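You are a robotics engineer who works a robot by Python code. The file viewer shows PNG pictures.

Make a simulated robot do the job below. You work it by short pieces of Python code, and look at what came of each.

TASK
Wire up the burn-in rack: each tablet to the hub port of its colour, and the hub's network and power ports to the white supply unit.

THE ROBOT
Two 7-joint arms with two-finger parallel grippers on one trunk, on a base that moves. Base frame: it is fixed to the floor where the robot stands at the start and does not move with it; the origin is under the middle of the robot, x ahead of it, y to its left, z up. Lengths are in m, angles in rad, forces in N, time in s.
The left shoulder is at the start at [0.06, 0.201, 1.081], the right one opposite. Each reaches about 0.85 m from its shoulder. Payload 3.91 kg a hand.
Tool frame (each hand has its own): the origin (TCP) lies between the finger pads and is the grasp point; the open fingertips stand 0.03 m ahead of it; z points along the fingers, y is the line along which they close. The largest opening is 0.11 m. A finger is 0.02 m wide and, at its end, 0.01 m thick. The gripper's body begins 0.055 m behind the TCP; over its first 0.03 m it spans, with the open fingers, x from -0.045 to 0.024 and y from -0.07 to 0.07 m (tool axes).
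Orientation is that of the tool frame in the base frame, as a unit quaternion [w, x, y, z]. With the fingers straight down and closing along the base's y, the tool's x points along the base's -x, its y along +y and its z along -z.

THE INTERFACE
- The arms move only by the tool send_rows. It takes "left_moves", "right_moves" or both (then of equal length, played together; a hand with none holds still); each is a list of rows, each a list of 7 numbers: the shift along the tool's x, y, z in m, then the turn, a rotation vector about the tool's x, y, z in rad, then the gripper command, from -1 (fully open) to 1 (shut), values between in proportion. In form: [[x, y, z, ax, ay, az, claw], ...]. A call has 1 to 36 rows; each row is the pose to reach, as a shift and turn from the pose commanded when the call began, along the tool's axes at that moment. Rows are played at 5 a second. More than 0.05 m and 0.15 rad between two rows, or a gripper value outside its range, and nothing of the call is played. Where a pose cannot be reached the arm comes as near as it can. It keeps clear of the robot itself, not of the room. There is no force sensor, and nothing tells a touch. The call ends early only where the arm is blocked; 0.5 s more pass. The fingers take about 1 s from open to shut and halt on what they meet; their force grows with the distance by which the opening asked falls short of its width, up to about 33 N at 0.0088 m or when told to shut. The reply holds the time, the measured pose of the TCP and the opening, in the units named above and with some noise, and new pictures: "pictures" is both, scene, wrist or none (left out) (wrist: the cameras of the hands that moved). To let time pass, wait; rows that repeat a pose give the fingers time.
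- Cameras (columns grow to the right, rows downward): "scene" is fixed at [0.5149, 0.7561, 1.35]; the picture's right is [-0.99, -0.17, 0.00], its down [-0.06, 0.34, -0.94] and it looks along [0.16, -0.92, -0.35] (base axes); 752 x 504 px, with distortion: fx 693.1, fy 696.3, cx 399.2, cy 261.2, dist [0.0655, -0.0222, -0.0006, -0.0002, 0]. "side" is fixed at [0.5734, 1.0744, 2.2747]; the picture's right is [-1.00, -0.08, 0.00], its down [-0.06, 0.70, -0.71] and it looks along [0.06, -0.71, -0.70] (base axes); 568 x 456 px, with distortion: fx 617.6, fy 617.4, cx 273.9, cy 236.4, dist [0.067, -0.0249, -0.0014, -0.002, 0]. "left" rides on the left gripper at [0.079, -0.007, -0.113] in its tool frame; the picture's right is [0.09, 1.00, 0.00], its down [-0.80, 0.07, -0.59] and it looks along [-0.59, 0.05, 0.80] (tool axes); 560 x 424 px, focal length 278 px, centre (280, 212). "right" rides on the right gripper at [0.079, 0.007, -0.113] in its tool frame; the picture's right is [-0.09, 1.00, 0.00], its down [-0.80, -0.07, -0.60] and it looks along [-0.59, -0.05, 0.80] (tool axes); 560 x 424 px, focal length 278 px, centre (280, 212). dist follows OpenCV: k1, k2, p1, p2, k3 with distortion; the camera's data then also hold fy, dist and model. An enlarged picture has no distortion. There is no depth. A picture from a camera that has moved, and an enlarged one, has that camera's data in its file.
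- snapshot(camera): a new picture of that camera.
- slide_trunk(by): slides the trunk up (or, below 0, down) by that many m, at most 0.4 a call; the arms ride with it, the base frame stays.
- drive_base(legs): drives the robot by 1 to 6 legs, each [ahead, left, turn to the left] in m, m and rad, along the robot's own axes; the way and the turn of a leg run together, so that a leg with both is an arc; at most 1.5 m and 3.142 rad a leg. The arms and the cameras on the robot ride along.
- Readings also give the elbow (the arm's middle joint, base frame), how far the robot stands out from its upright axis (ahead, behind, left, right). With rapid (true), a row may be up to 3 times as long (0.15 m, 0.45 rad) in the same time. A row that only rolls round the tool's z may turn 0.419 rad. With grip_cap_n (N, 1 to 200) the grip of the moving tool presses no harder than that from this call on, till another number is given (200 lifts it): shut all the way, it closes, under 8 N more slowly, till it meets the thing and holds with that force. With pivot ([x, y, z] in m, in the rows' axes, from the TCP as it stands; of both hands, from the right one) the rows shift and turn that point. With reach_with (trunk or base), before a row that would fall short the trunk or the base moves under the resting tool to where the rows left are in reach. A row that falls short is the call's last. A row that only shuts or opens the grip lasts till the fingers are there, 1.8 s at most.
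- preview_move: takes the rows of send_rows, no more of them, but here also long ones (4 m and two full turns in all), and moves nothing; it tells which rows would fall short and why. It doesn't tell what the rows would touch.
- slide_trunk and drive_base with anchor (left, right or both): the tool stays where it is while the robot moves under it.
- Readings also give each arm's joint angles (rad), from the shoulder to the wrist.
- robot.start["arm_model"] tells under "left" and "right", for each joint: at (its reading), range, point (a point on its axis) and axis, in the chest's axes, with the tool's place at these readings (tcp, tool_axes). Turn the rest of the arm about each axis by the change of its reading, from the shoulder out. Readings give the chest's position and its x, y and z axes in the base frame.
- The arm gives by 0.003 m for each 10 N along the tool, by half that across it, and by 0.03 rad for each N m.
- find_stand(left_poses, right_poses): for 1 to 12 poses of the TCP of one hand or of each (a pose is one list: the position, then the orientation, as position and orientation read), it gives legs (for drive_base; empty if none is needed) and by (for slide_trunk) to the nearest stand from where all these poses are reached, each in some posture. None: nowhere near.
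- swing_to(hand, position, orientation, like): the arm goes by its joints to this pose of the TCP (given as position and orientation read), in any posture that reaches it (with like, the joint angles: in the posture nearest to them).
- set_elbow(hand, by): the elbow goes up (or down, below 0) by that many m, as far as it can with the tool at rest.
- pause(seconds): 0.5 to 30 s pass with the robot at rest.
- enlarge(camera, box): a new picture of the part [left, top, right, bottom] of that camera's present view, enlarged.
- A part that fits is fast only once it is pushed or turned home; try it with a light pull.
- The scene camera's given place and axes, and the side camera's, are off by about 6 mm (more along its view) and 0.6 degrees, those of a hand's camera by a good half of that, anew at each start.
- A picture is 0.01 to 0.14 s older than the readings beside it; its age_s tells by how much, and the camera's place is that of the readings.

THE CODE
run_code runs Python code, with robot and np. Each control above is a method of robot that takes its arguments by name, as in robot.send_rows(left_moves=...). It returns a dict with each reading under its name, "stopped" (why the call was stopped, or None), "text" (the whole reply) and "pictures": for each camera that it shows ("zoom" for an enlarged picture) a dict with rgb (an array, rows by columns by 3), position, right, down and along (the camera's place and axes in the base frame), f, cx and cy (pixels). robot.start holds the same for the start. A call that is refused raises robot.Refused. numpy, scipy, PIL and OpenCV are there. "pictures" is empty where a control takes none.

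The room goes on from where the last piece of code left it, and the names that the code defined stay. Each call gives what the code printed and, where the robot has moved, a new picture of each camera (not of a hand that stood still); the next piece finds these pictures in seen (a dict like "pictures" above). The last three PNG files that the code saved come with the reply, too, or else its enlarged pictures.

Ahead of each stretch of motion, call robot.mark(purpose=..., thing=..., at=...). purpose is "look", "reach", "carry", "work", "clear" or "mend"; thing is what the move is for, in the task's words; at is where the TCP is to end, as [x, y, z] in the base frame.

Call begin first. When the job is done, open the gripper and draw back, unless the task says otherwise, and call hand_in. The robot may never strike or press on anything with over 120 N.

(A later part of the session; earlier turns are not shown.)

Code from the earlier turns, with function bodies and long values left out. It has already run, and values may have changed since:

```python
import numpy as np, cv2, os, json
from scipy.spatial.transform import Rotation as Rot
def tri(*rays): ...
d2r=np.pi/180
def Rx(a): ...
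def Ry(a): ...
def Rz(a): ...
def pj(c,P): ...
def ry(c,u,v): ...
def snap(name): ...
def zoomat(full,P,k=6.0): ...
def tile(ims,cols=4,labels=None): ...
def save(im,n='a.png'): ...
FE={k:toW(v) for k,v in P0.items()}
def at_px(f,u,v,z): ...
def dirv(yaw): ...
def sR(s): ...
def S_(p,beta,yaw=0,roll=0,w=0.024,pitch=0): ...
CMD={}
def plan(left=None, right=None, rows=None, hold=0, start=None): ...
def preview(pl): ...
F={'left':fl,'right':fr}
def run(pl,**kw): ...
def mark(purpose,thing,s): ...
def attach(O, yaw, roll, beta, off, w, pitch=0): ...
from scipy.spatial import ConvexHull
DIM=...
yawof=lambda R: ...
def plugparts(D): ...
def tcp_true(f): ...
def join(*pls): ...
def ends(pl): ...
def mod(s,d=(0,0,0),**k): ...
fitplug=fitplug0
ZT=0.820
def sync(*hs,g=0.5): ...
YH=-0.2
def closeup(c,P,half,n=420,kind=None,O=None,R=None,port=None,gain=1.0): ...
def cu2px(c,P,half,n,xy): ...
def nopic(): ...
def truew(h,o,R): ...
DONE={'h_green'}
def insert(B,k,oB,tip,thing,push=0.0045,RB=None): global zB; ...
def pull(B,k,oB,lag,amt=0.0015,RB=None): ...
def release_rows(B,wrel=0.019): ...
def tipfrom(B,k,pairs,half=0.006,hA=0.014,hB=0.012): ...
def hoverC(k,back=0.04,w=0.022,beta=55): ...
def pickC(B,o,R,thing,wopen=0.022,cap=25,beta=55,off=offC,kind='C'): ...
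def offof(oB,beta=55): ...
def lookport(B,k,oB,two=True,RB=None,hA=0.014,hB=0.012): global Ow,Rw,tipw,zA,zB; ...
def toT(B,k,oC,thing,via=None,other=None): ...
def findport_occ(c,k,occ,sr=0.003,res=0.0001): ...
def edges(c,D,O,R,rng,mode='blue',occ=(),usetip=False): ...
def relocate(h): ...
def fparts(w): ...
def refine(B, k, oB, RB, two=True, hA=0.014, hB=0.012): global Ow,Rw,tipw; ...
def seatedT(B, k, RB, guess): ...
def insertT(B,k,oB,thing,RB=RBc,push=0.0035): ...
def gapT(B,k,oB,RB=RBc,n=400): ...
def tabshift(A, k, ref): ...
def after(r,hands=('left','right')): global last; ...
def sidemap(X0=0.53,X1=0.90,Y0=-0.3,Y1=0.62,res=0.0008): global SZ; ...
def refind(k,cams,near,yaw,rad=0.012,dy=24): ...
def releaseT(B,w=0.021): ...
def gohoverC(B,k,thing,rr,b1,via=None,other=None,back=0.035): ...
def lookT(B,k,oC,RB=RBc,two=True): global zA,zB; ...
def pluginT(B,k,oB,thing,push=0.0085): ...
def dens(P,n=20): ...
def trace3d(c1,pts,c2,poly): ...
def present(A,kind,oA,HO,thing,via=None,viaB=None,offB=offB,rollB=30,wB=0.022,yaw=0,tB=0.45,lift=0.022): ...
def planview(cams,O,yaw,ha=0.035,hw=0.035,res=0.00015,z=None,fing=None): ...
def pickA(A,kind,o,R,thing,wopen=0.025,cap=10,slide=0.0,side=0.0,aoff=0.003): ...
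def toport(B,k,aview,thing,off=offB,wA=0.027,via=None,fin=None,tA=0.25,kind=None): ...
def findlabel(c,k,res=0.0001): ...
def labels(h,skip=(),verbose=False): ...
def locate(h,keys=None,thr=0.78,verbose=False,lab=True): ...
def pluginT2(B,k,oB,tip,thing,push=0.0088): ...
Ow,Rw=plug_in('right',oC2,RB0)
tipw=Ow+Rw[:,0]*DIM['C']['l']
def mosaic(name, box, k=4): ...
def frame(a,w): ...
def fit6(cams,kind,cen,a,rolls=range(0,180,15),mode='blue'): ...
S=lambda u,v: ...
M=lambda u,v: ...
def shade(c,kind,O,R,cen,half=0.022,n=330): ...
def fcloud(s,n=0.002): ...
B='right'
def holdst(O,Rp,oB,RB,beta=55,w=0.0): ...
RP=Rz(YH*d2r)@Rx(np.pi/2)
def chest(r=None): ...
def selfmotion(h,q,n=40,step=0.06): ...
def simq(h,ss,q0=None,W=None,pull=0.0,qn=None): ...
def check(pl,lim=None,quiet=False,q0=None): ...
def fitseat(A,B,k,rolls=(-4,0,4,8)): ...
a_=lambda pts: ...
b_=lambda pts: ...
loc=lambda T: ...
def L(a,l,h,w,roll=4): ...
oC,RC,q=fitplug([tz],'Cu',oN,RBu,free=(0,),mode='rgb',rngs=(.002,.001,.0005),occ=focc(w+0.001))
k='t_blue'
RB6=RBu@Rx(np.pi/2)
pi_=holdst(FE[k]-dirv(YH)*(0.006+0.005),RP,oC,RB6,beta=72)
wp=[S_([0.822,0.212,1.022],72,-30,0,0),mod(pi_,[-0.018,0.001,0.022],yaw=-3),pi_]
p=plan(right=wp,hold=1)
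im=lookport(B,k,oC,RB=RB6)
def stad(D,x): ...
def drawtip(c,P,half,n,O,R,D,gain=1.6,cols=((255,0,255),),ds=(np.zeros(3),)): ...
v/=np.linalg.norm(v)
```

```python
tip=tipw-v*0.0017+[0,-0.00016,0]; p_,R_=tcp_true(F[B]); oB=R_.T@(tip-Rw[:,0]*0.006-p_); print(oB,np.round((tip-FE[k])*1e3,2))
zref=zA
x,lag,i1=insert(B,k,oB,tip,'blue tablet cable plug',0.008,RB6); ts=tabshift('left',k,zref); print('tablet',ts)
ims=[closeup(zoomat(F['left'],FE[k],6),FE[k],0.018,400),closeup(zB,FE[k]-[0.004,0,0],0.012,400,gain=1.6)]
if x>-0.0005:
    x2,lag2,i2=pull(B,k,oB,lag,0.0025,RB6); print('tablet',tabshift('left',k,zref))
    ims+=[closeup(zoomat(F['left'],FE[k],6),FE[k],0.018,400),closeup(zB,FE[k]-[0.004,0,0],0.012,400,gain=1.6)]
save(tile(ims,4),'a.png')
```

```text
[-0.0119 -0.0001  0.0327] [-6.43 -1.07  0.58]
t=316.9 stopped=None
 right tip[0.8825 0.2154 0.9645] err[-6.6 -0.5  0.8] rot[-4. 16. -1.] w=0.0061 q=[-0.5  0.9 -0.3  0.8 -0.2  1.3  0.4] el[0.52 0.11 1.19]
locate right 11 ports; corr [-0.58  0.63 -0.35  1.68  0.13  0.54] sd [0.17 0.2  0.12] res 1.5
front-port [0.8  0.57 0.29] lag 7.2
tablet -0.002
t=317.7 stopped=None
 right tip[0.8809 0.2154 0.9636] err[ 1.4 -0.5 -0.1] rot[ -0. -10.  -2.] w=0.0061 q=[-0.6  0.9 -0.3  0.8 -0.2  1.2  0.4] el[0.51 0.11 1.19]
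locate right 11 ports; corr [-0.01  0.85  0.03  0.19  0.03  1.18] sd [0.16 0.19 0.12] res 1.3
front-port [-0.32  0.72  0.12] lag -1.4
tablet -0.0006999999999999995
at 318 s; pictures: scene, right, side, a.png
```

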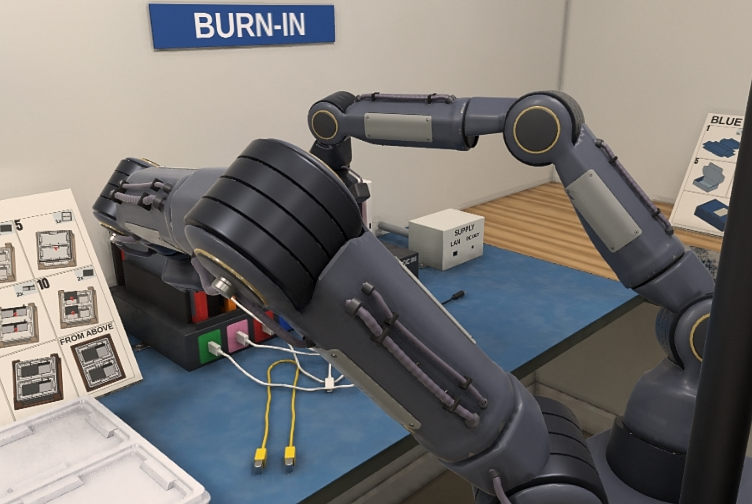

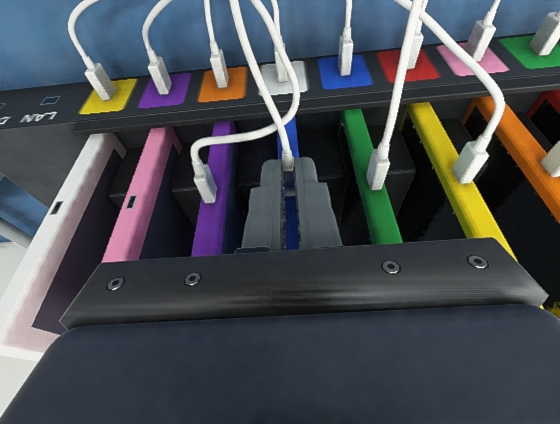

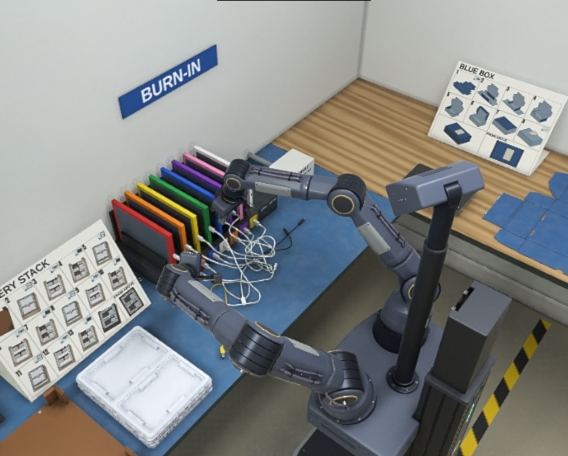

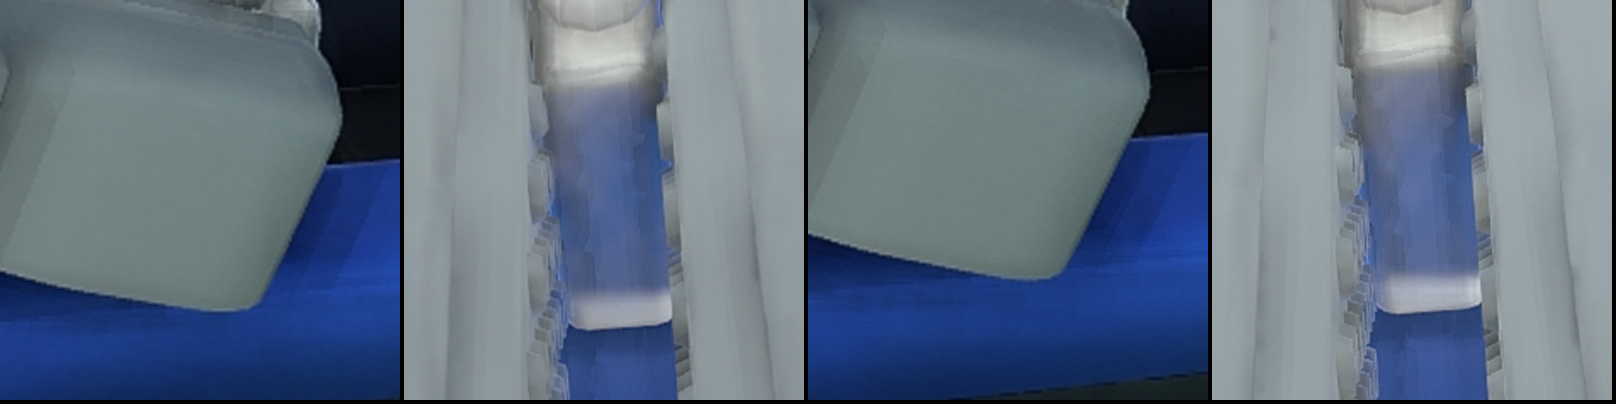

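```python
DONE.add('t_blue')
save(sidemap(),'a.png')
ms=mosaic('side',[190,200,310,310],6); save(ms['rgb'],'b.png')
sc=snap('scene'); save(mosaic('scene',[180,320,400,490],4)['rgb'],'c.png')
```

```text
at 318 s; pictures: a.png, b.png, c.png
```

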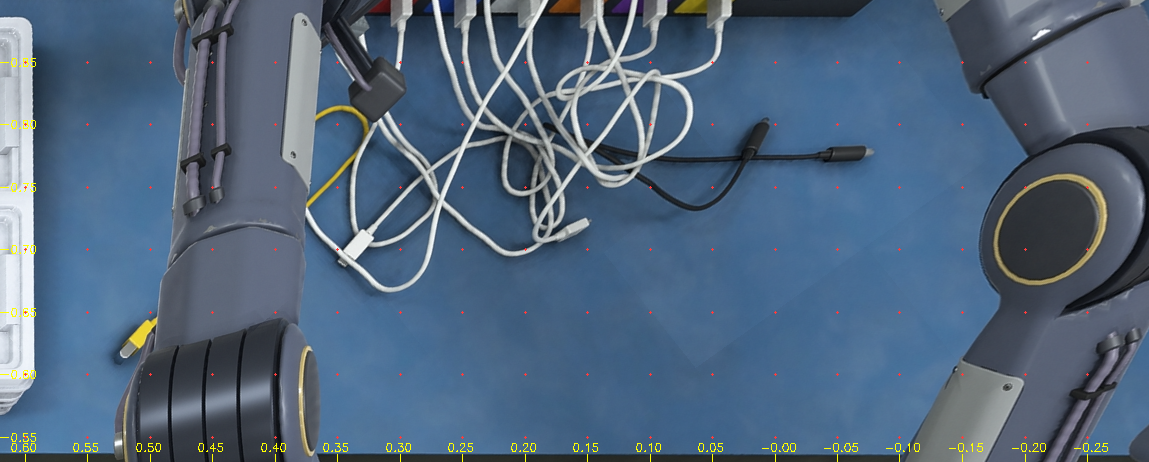

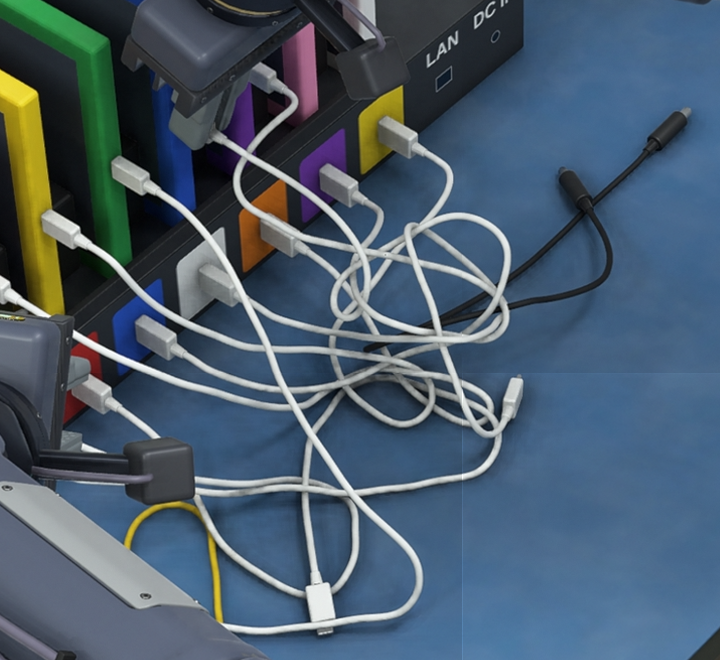

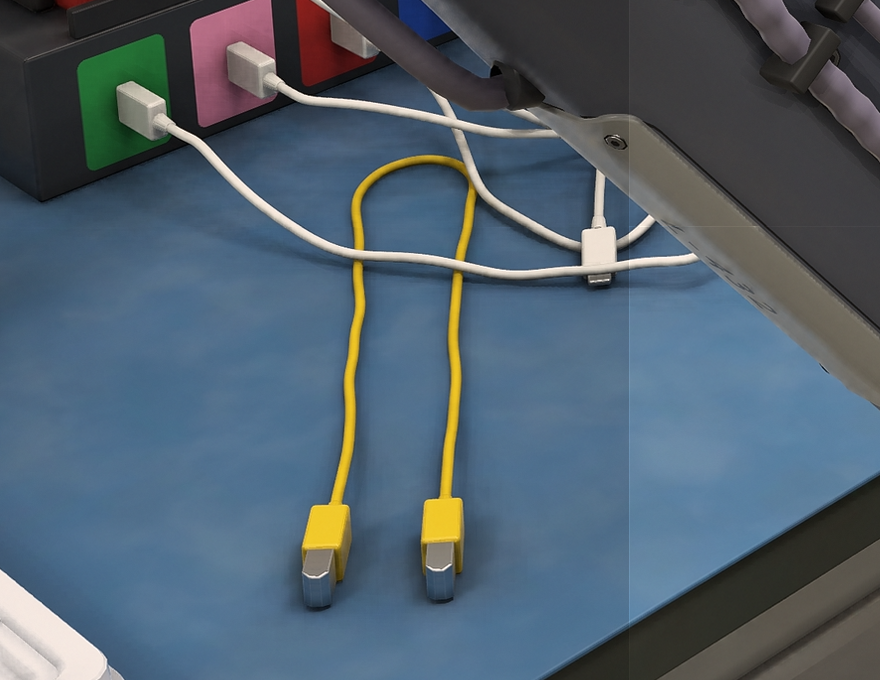

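```python
c8=at_px(ms,514,395,ZT+0.006); print(c8)
zs8=zoomat(snap('side'),c8,6); ims=[]
for r_ in range(0,180,20):
    Rr=Rz(-62*d2r)@Rx(r_*d2r); Oo=c8+Rr[:,0]*0.0108
    a,b,q=fitplug([zs8],'C',Oo,Rr,free=range(6),rngs=(.002,.001,.0005),mode='blue',prior=np.array([.002,.002,.002,.3,.15,.3]))
    print(r_,q,a,np.round(Rot.from_matrix(b).as_euler('ZYX',degrees=True))); ims.append(shade(zs8,'C',a,b,c8,0.022,300))
save(tile([closeup(zs8,c8,0.022,300)]+ims,5),'a.png')
save(closeup(zoomat(snap('side'),np.array([0.77,0.16,0.85]),6),np.array([0.77,0.16,0.85]),0.10,1000),'b.png')
```

```text
[0.7145 0.1628 0.826 ]
0 (0, 9) [0.7195 0.1532 0.826 ] [-62.   0.   0.]
20 (0, 9) [0.7195 0.1532 0.826 ] [-62.   0.  20.]
40 (0, 9) [0.7195 0.1532 0.826 ] [-62.   0.  40.]
60 (21, 0.3) [0.7193 0.1533 0.8258] [-64.   0.  86.]
80 (21, 0.3) [0.7193 0.1533 0.8258] [-64.   1.  86.]
100 (16, 0.39) [0.7201 0.1535 0.8261] [-59.   0. 110.]
120 (20, 0.25) [0.7197 0.1534 0.826 ] [-62.  -1. 117.]
140 (15, 0.2) [0.7182 0.1524 0.8271] [-63.  -0. 139.]
160 (0, 9) [0.7195 0.1532 0.826 ] [-62.   0. 160.]
at 318 s; pictures: a.png, b.png
```

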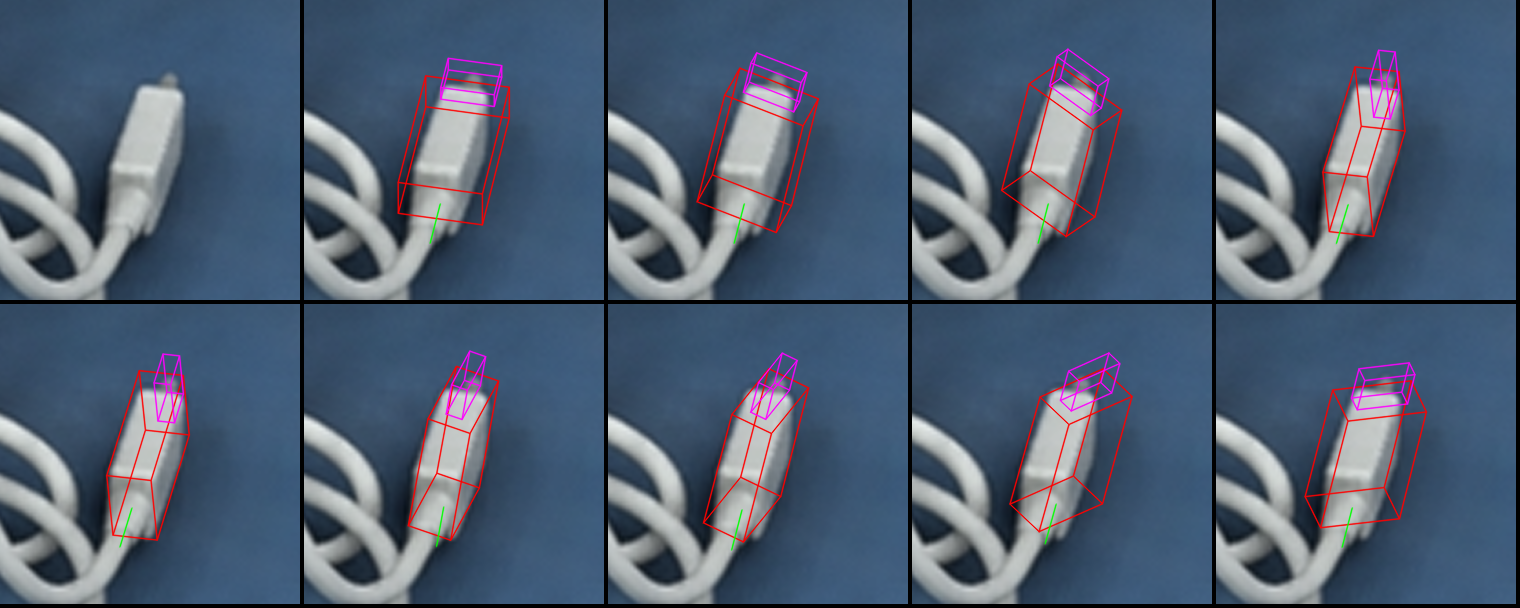

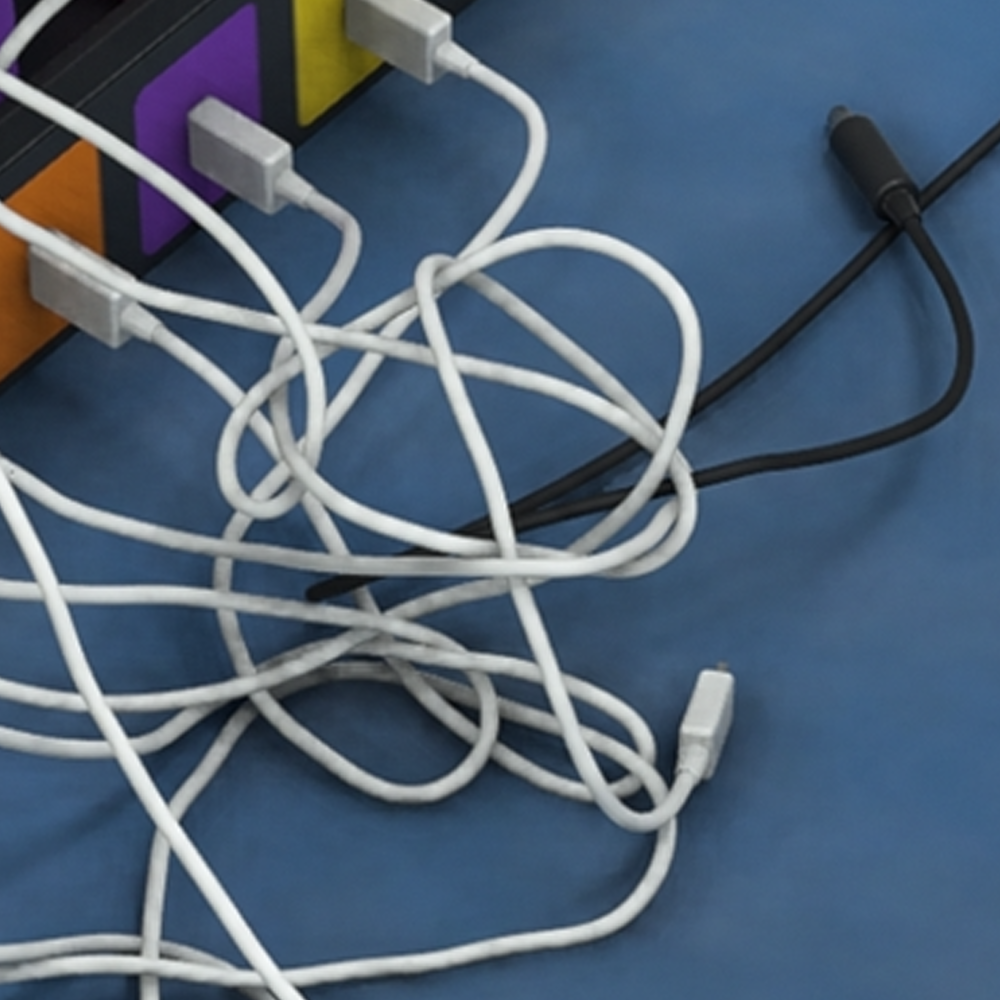

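```python
O8,R8,q=fitplug([zs8],'Cu',np.array([0.7185,0.1548,0.8262]),Rz(-64*d2r)@Ry(10*d2r),free=(0,1,3,4,5),rngs=(.002,.001,.0005),mode='blue',prior=np.array([.002,.002,.002,.3,.3,.3])); e8=Rot.from_matrix(R8).as_euler('ZYX',degrees=True); print(O8,e8,q)
rr,b1=release_rows(B,0.016); p0={B:np.array(rr)}
off8=np.array([-0.0145,0,-0.002])
g=attach(O8,e8[0],0,60,off8,0.016,10); hv=mod(g,-0.04*sR(g)[:,2])
v1=S_([0.80,0.205,1.0],68,-20,0,0.016,3); v2=mod(hv,[0.012,0.008,0.06],yaw=-55)
p=plan(right=[b1,v1,v2,hv],start=ends(p0),hold=1); check(p); print(preview(join(p0,p))['text'][:200])
mark('reach','white tablet cable plug',hv); r=run(join(p0,p))
k0='t_blue'; za=zoomat(F['left'],FE[k0],6)
a,b,q=fitplug([za],'C',FE[k0],RP,free=(0,1,3,5),mode='rgb',rngs=(.0015,.0008,.0004),prior=np.array([.002,.001,.001,.2,.1,.1])); print(q,np.round((a-FE[k0])*1e3,2),np.round(np.degrees(Rot.from_matrix(b@RP.T).as_rotvec()),1),tabshift('left',k0,zref))
zr=zoomat(F[B],c8,3.5)
O2,R2,q=fitplug([zr,zs8],'Cu',O8,R8,free=range(6),rngs=(.003,.002,.001,.0005),prior=np.array([.004,.004,.004,.3,.3,.3])); print(O2,Rot.from_matrix(R2).as_euler('ZYX',degrees=True),q)
save(tile([shade(c,'Cu',O2,R2,c8,0.03,500) for c in (zr,zs8)]+[closeup(za,FE[k0]-[0.005,0,0],0.02,500)],3),'b.png')
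```

```text
[0.7182 0.1548 0.8262] [-63.2634   9.5161  -3.2083] (19, 0.25)
rows 15 clear: {'rf-tabs': (7.5, 0)}
  right elbow low 1.19 end [-0.98  0.79 -0.65  1.59 -0.25  1.04  1.68  0.42  0.16  1.24] margin 0.67 (j6)
every row is in reach
t=321.9 stopped=None
 right tip[0.7045 0.1807 0.8638] err[-1.   0.6 -0.6] rot[-3. -1.  7.] w=0.0157 q=[-1.   0.8 -0.7  1.6 -0.2  1.   1.7] el[0.41 0.16 1.24]
(77, 0.17) [ 0.08 -0.   -0.15] [-0. -1.  0.] 8.673617379884035e-19
[0.7112 0.1645 0.8357] [-62.5854  15.7749  -6.8577] (57, 0.36)
at 322 s; pictures: scene, right, side, b.png
```

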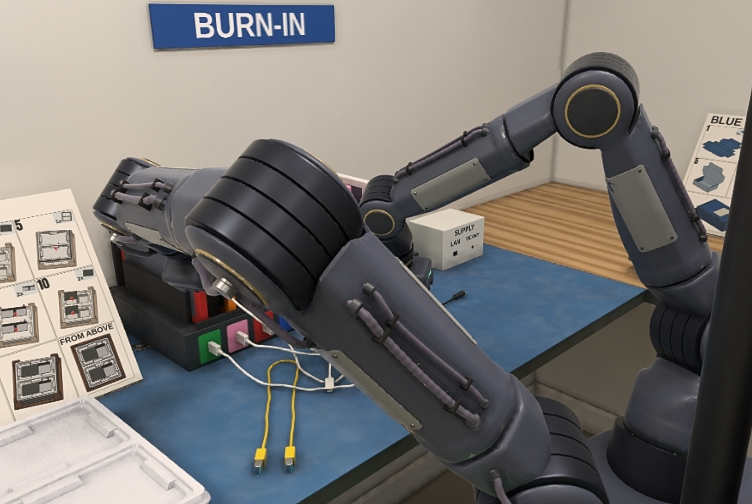

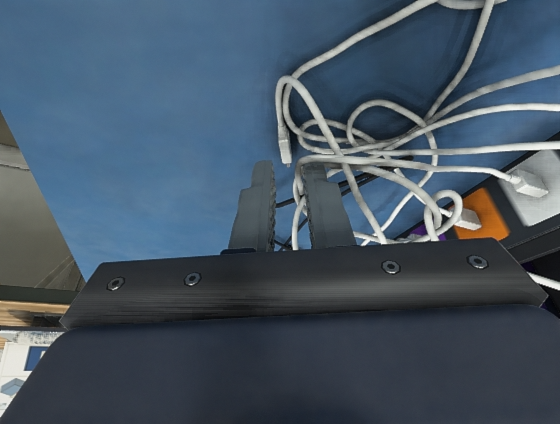

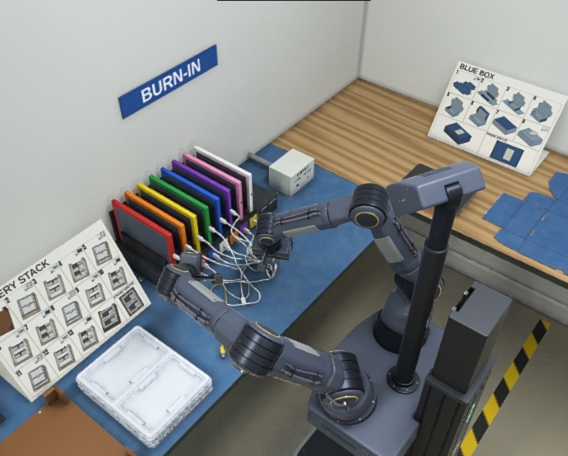

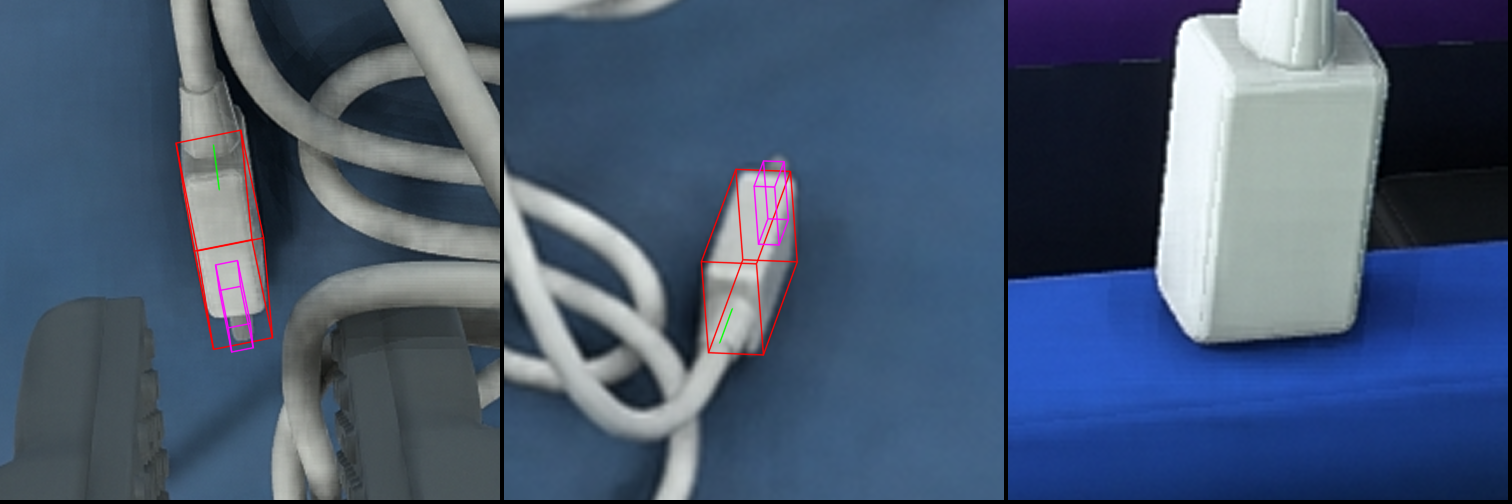

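```python
save(mosaic('right',[220,50,500,270],4)['rgb'],'a.png')
zs=zoomat(snap('side'),c8+[0.02,0,0.02],6); save(closeup(zs,c8+[0.02,0,0.02],0.09,900),'b.png')
best_=[]
for dx in (-0.002,0,0.002,0.004):
  for pt in (5,15,25):
    Rr=Rz(-63*d2r)@Ry(pt*d2r)@Rx(-5*d2r); Oo=O8+dirv(-63)*dx+[0,0,0.0005]
    a,b,q=fitplug([zr,zs8],'Cu',Oo,Rr,free=range(6),rngs=(.0015,.001,.0005),prior=np.array([.003,.003,.002,.3,.3,.3])); best_.append((q[0]/(q[1]+.3),a,b,q))
best_.sort(key=lambda t:-t[0])
for s,a,b,q in best_[:4]: print(a,np.round(Rot.from_matrix(b).as_euler('ZYX',degrees=True),1),q)
O2,R2=best_[0][1:3]
save(tile([shade(c,'Cu',O2,R2,c8,0.025,500) for c in (zr,zs8,zs)],3),'c.png')
```

```text
[0.7183 0.1551 0.826 ] [-63.7   4.7  -4.9] (25, 0.16)
[0.7179 0.1559 0.8266] [-63.1   6.5  -5.3] (26, 0.23)
[0.7181 0.1555 0.8251] [-63.1  12.3  -4.8] (23, 0.17)
[0.7176 0.1564 0.8265] [-62.1  12.6  -5.8] (25, 0.28)
at 322 s; pictures: a.png, b.png, c.png
```

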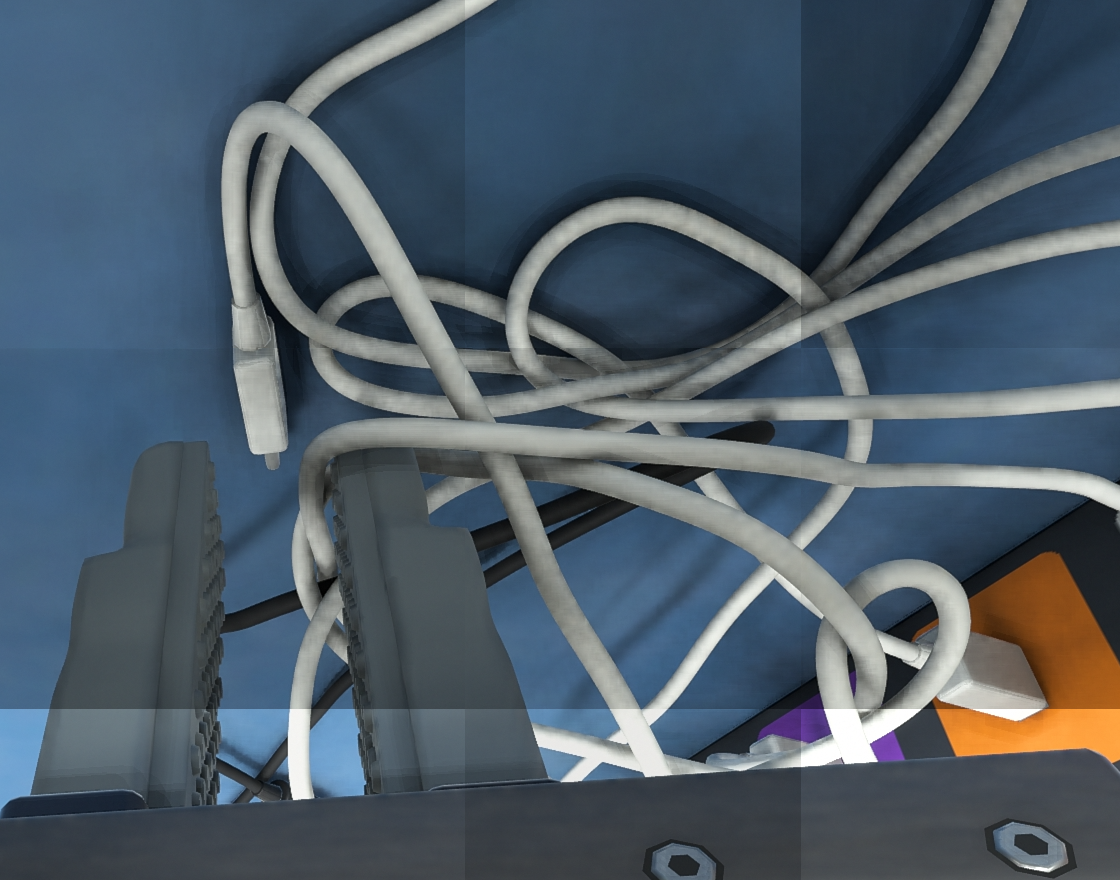

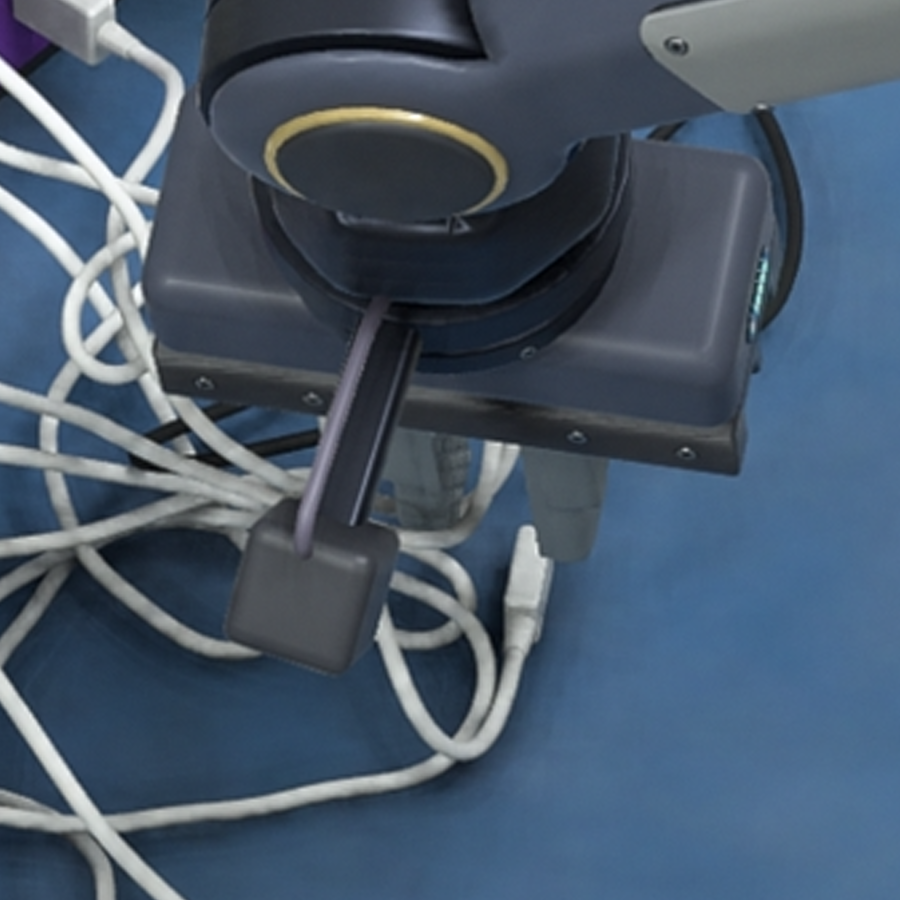

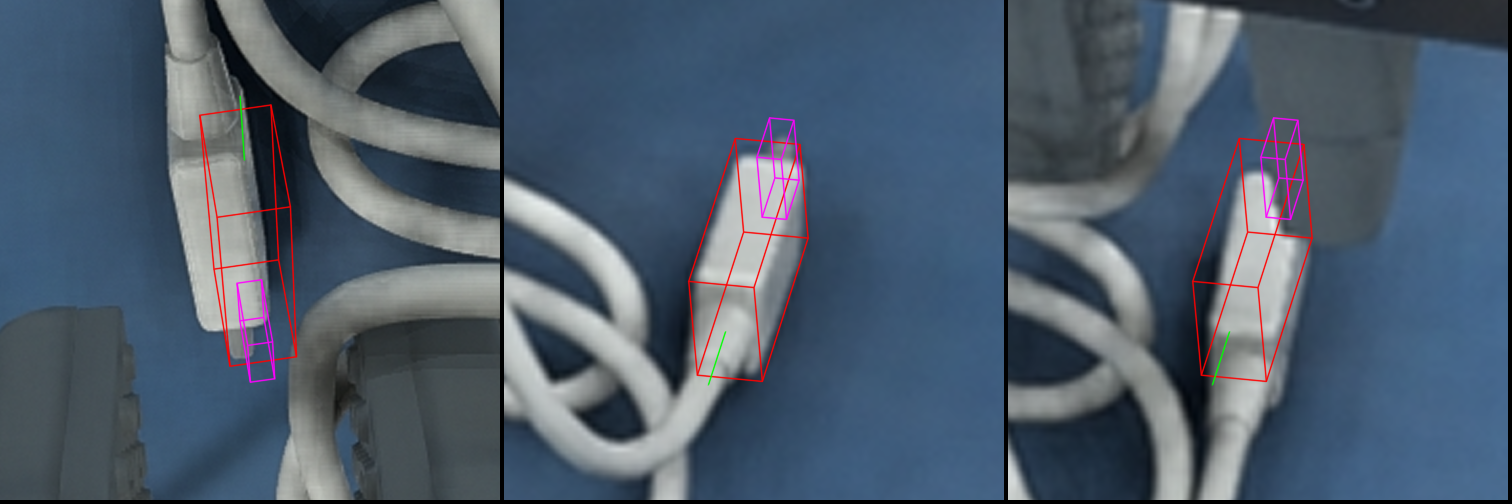

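```python
zs=zoomat(snap('side'),c8,6); p_,R_=tcp_true(F[B]); occ=[P@R_.T+p_ for P in fparts(0.016)]
P1,e=tri(ry(zr,*cu2px(zr,c8,0.025,500,(205,160))),ry(zs,*cu2px(zs,c8,0.025,500,(1243-1008,335)))); print(P1,e)
best_=[]
for pt in (5,12,20):
  for rl in (-12,-4,4):
    Rr=Rz(-60*d2r)@Ry(pt*d2r)@Rx(rl*d2r); Oo=P1+Rr@np.array([0.0213,0,-0.006])
    a,b,q=fitplug([zr,zs],'Cu',Oo,Rr,free=range(6),rngs=(.0015,.001,.0005),occ=occ,prior=np.array([.003,.003,.002,.3,.3,.3])); best_.append((q[0]/(q[1]+.3),a,b,q))
best_.sort(key=lambda t:-t[0])
for s,a,b,q in best_[:4]: print(a,np.round(Rot.from_matrix(b).as_euler('ZYX',degrees=True),1),q)
O2,R2=best_[0][1:3]
save(tile([shade(c,'Cu',O2,R2,c8,0.025,500) for c in (zr,zs)],3),'c.png')
Rh=Rz(yawof(R2)*d2r); print('hand tip',np.round((CMD[B][:3]-np.r_[O2[:2],ZT])@Rh*1e3,1))
```

```text
[0.702  0.1807 0.837 ] [5.217929346245558e-05, 5.217929346246805e-05]
[0.7124 0.163  0.8313] [-60.    5.1   1.2] (74, 0.24)
[0.7124 0.163  0.8315] [-60.2   6.7   1. ] (67, 0.2)
[0.7124 0.1629 0.8311] [-60.2   6.7   1.1] (72, 0.3)
[0.7124 0.163  0.8313] [-60.2   7.6   1. ] (65, 0.26)
hand tip [-18.2   2.6  44.4]
at 322 s; pictures: c.png
```

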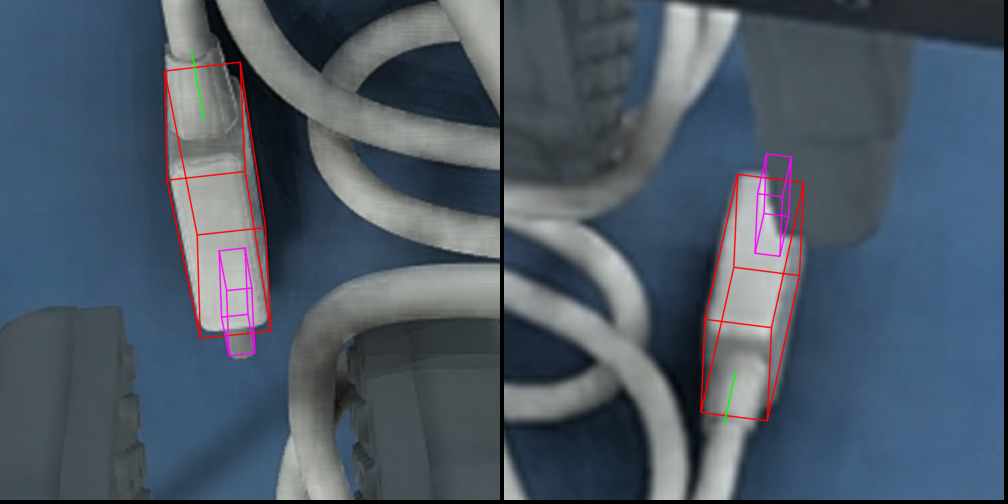

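```python
ims=[]
for pt in (0,6):
    Rr=Rz(-60*d2r)@Ry(pt*d2r); Oo=at_px(zr,*cu2px(zr,c8,0.025,500,(235,328)),ZT+0.0123)-Rr@[0,0,0.0060]
    a,b,q=fitplug([zr],'Cu',Oo,Rr,free=(0,1,3,5),rngs=(.0015,.001,.0005),occ=occ,prior=np.array([.003,.003,.002,.3,.3,.3]))
    a2,b2,q2=fitplug([zs],'Cu',a,b,free=(0,1),rngs=(.002,.001,.0005),occ=occ)
    print(a,np.round(Rot.from_matrix(b).as_euler('ZYX',degrees=True),1),q,'side',a2,q2); ims+=[shade(zr,'Cu',a,b,c8,0.025,450),shade(zs,'Cu',a2,b2,c8,0.025,450)]
    if pt==0: O2,R2=a,b
save(tile(ims,4),'c.png')
```

```text
[0.715  0.1577 0.8263] [-59.5  -0.    3.3] (62, 0.22) side [0.7158 0.1576 0.8263] (12, 0.04)
[0.7147 0.1583 0.8263] [-59.9   6.    3. ] (59, 0.28) side [0.715  0.1585 0.8263] (11, 0.01)
at 322 s; pictures: c.png
```

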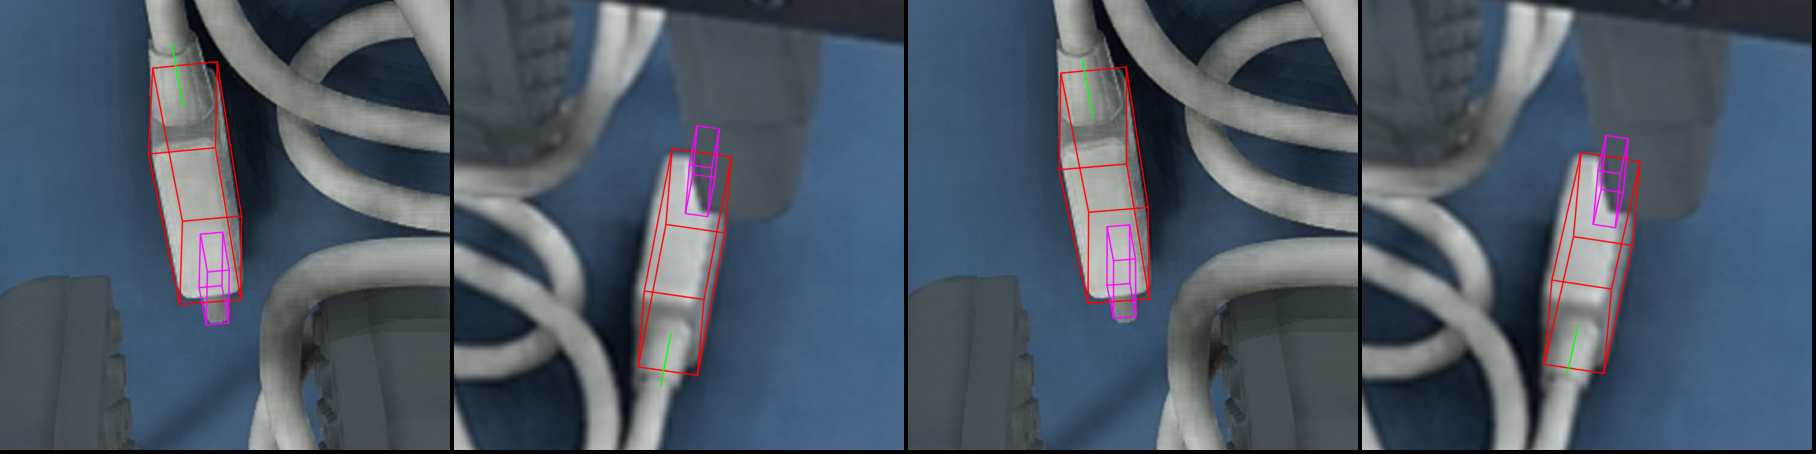

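```python
o,Rr=truew(B,O2,R2); sync(B,g=0.6); Rh=Rz(yawof(Rr)*d2r); base=np.r_[o[:2],ZT]; yw=yawof(Rr)
c=CMD[B]; print(c); CMD[B]=mod(c,beta=c[3]+c[5],pitch=0); print(np.abs(sR(CMD[B])-sR(c)).max())
def L(a,l,h,w,roll=0,beta=62): return S_(base+Rh@np.array([a,l,h])*1e-3,beta,yw,roll,w*1e-3)
wp=[(2/10,L(-26,-8,49,5,0,68)),(4/10,L(-25,-17,41,4,0,65)),(6/10,L(-22,-15,25,6)),(8/10,L(-20,-4,22,16)),(1.0,L(-19,0,21,16))]
p=plan(right=wp,rows=10,hold=1); check(p)
mark('reach','white tablet cable plug',wp[-1][1]); r=run(p)
zr=zoomat(F[B],c8,3.5); p_,R_=tcp_true(F[B]); occ=[P@R_.T+p_ for P in fparts(0.016)]
a,b,q=fitplug([zr],'Cu',O2,R2,free=(0,1,3,5),rngs=(.004,.002,.001,.0005),occ=occ,prior=np.array([.005,.005,.002,.3,.3,.3])); print(a,np.round(Rot.from_matrix(b).as_euler('ZYX',degrees=True),1),q)
save(tile([shade(zr,'Cu',a,b,c8,0.035,600),closeup(zoomat(snap('side'),c8,6),c8,0.06,600)],2),'c.png')
```

```text
[  0.7056   0.1804   0.8642  60.     -63.2634  10.       0.       0.016 ]
1.1102230246251565e-16
rows 11 clear: {'rf-table': (16.3, 9)}
  right elbow low 1.23 end [-1.06  0.88 -0.71  1.66 -0.34  0.93  1.74  0.41  0.19  1.23] margin 0.93 (j4)
t=324.2 stopped=None
 right tip[0.7042 0.175  0.8405] err[-2.4  0.9 -0.5] rot[ 4.  3. -0.] w=0.0159 q=[-1.1  0.9 -0.7  1.7 -0.3  0.9  1.7] el[0.41 0.19 1.23]
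[0.7178 0.1577 0.8264] [-47.3  -0.5  -1.3] (46, 0.24)
at 327 s; pictures: scene, right, side, c.png
```

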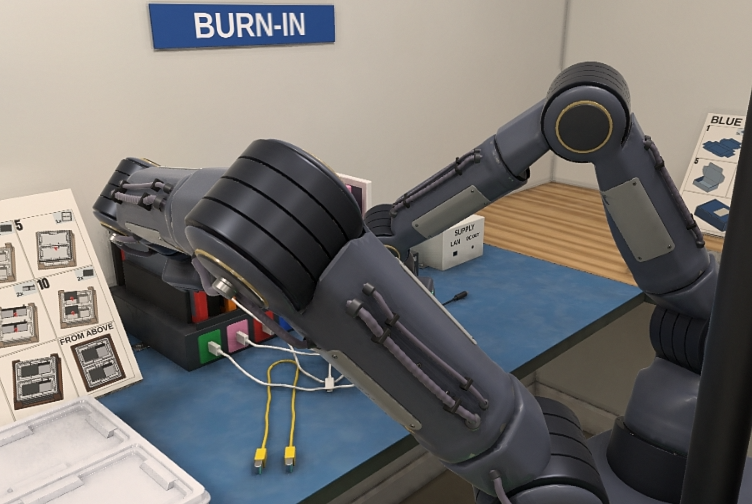

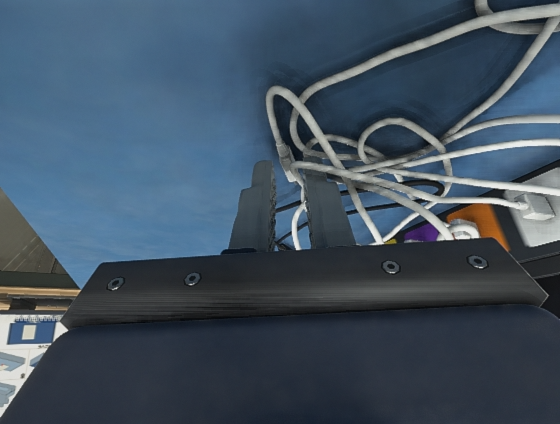

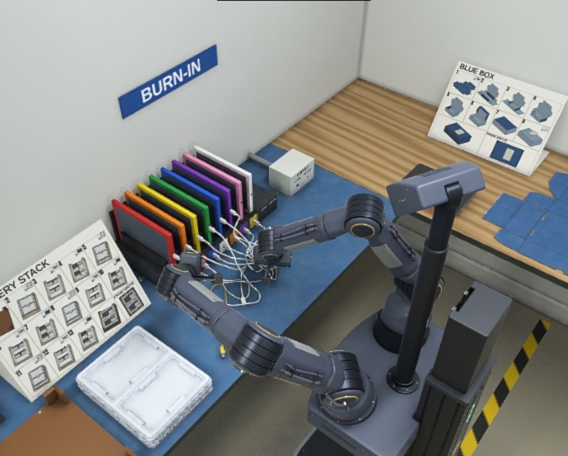

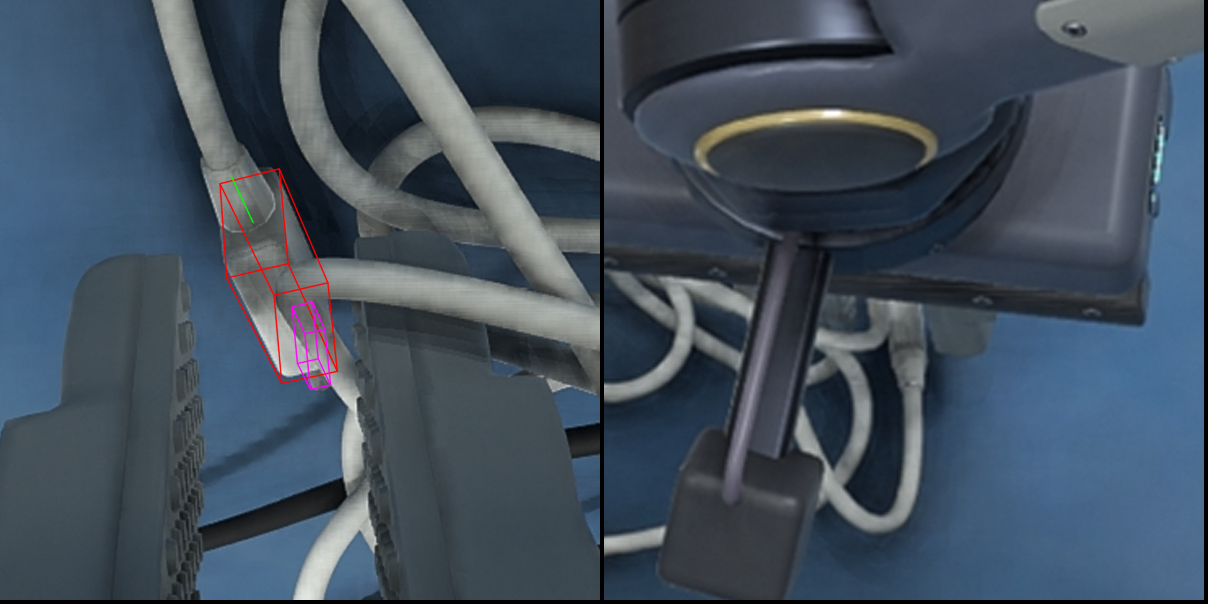

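```python
O2,R2=a,b
wp=[L(-23,5,42,16),L(-30,3,68,12),L(-30,-22,72,4)]
p=plan(right=wp,rows=9,hold=1); check(p)
mark('mend','white tablet cable plug',wp[-1]); r=run(p)
zr=zoomat(F[B],c8,3.5); p_,R_=tcp_true(F[B]); occ=[P@R_.T+p_ for P in fparts(0.005)]
a,b,q=fitplug([zr],'Cu',O2,R2,free=(0,1,3,5),rngs=(.004,.002,.001,.0005),occ=occ,prior=np.array([.005,.005,.002,.3,.3,.3])); print(a,np.round(Rot.from_matrix(b).as_euler('ZYX',degrees=True),1),q)
zs=zoomat(snap('side'),c8,6)
save(tile([shade(zr,'Cu',a,b,c8,0.035,600),closeup(zs,c8+[0.02,0,0.02],0.08,600)],2),'c.png'); mr=mosaic('right',[220,20,500,240],4); save(mr['rgb'],'a.png')
```

```text
rows 10 clear: {'rf-table': (19.3, 0)}
  right elbow low 1.23 end [-1.15  0.75 -0.74  1.69 -0.36  1.05  1.73  0.38  0.16  1.26] margin 0.93 (j6)
t=330.1 stopped=None
 right tip[0.6817 0.1713 0.8933] err[-0.4 -1.1  1.3] rot[2. 4. 2.] w=0.0042 q=[-1.2  0.7 -0.7  1.7 -0.4  1.1  1.7] el[0.38 0.16 1.26]
[0.7186 0.1561 0.8265] [-49.9  -0.4   4.9] (52, 0.35)
at 330 s; pictures: scene, right, side, c.png, a.png
```

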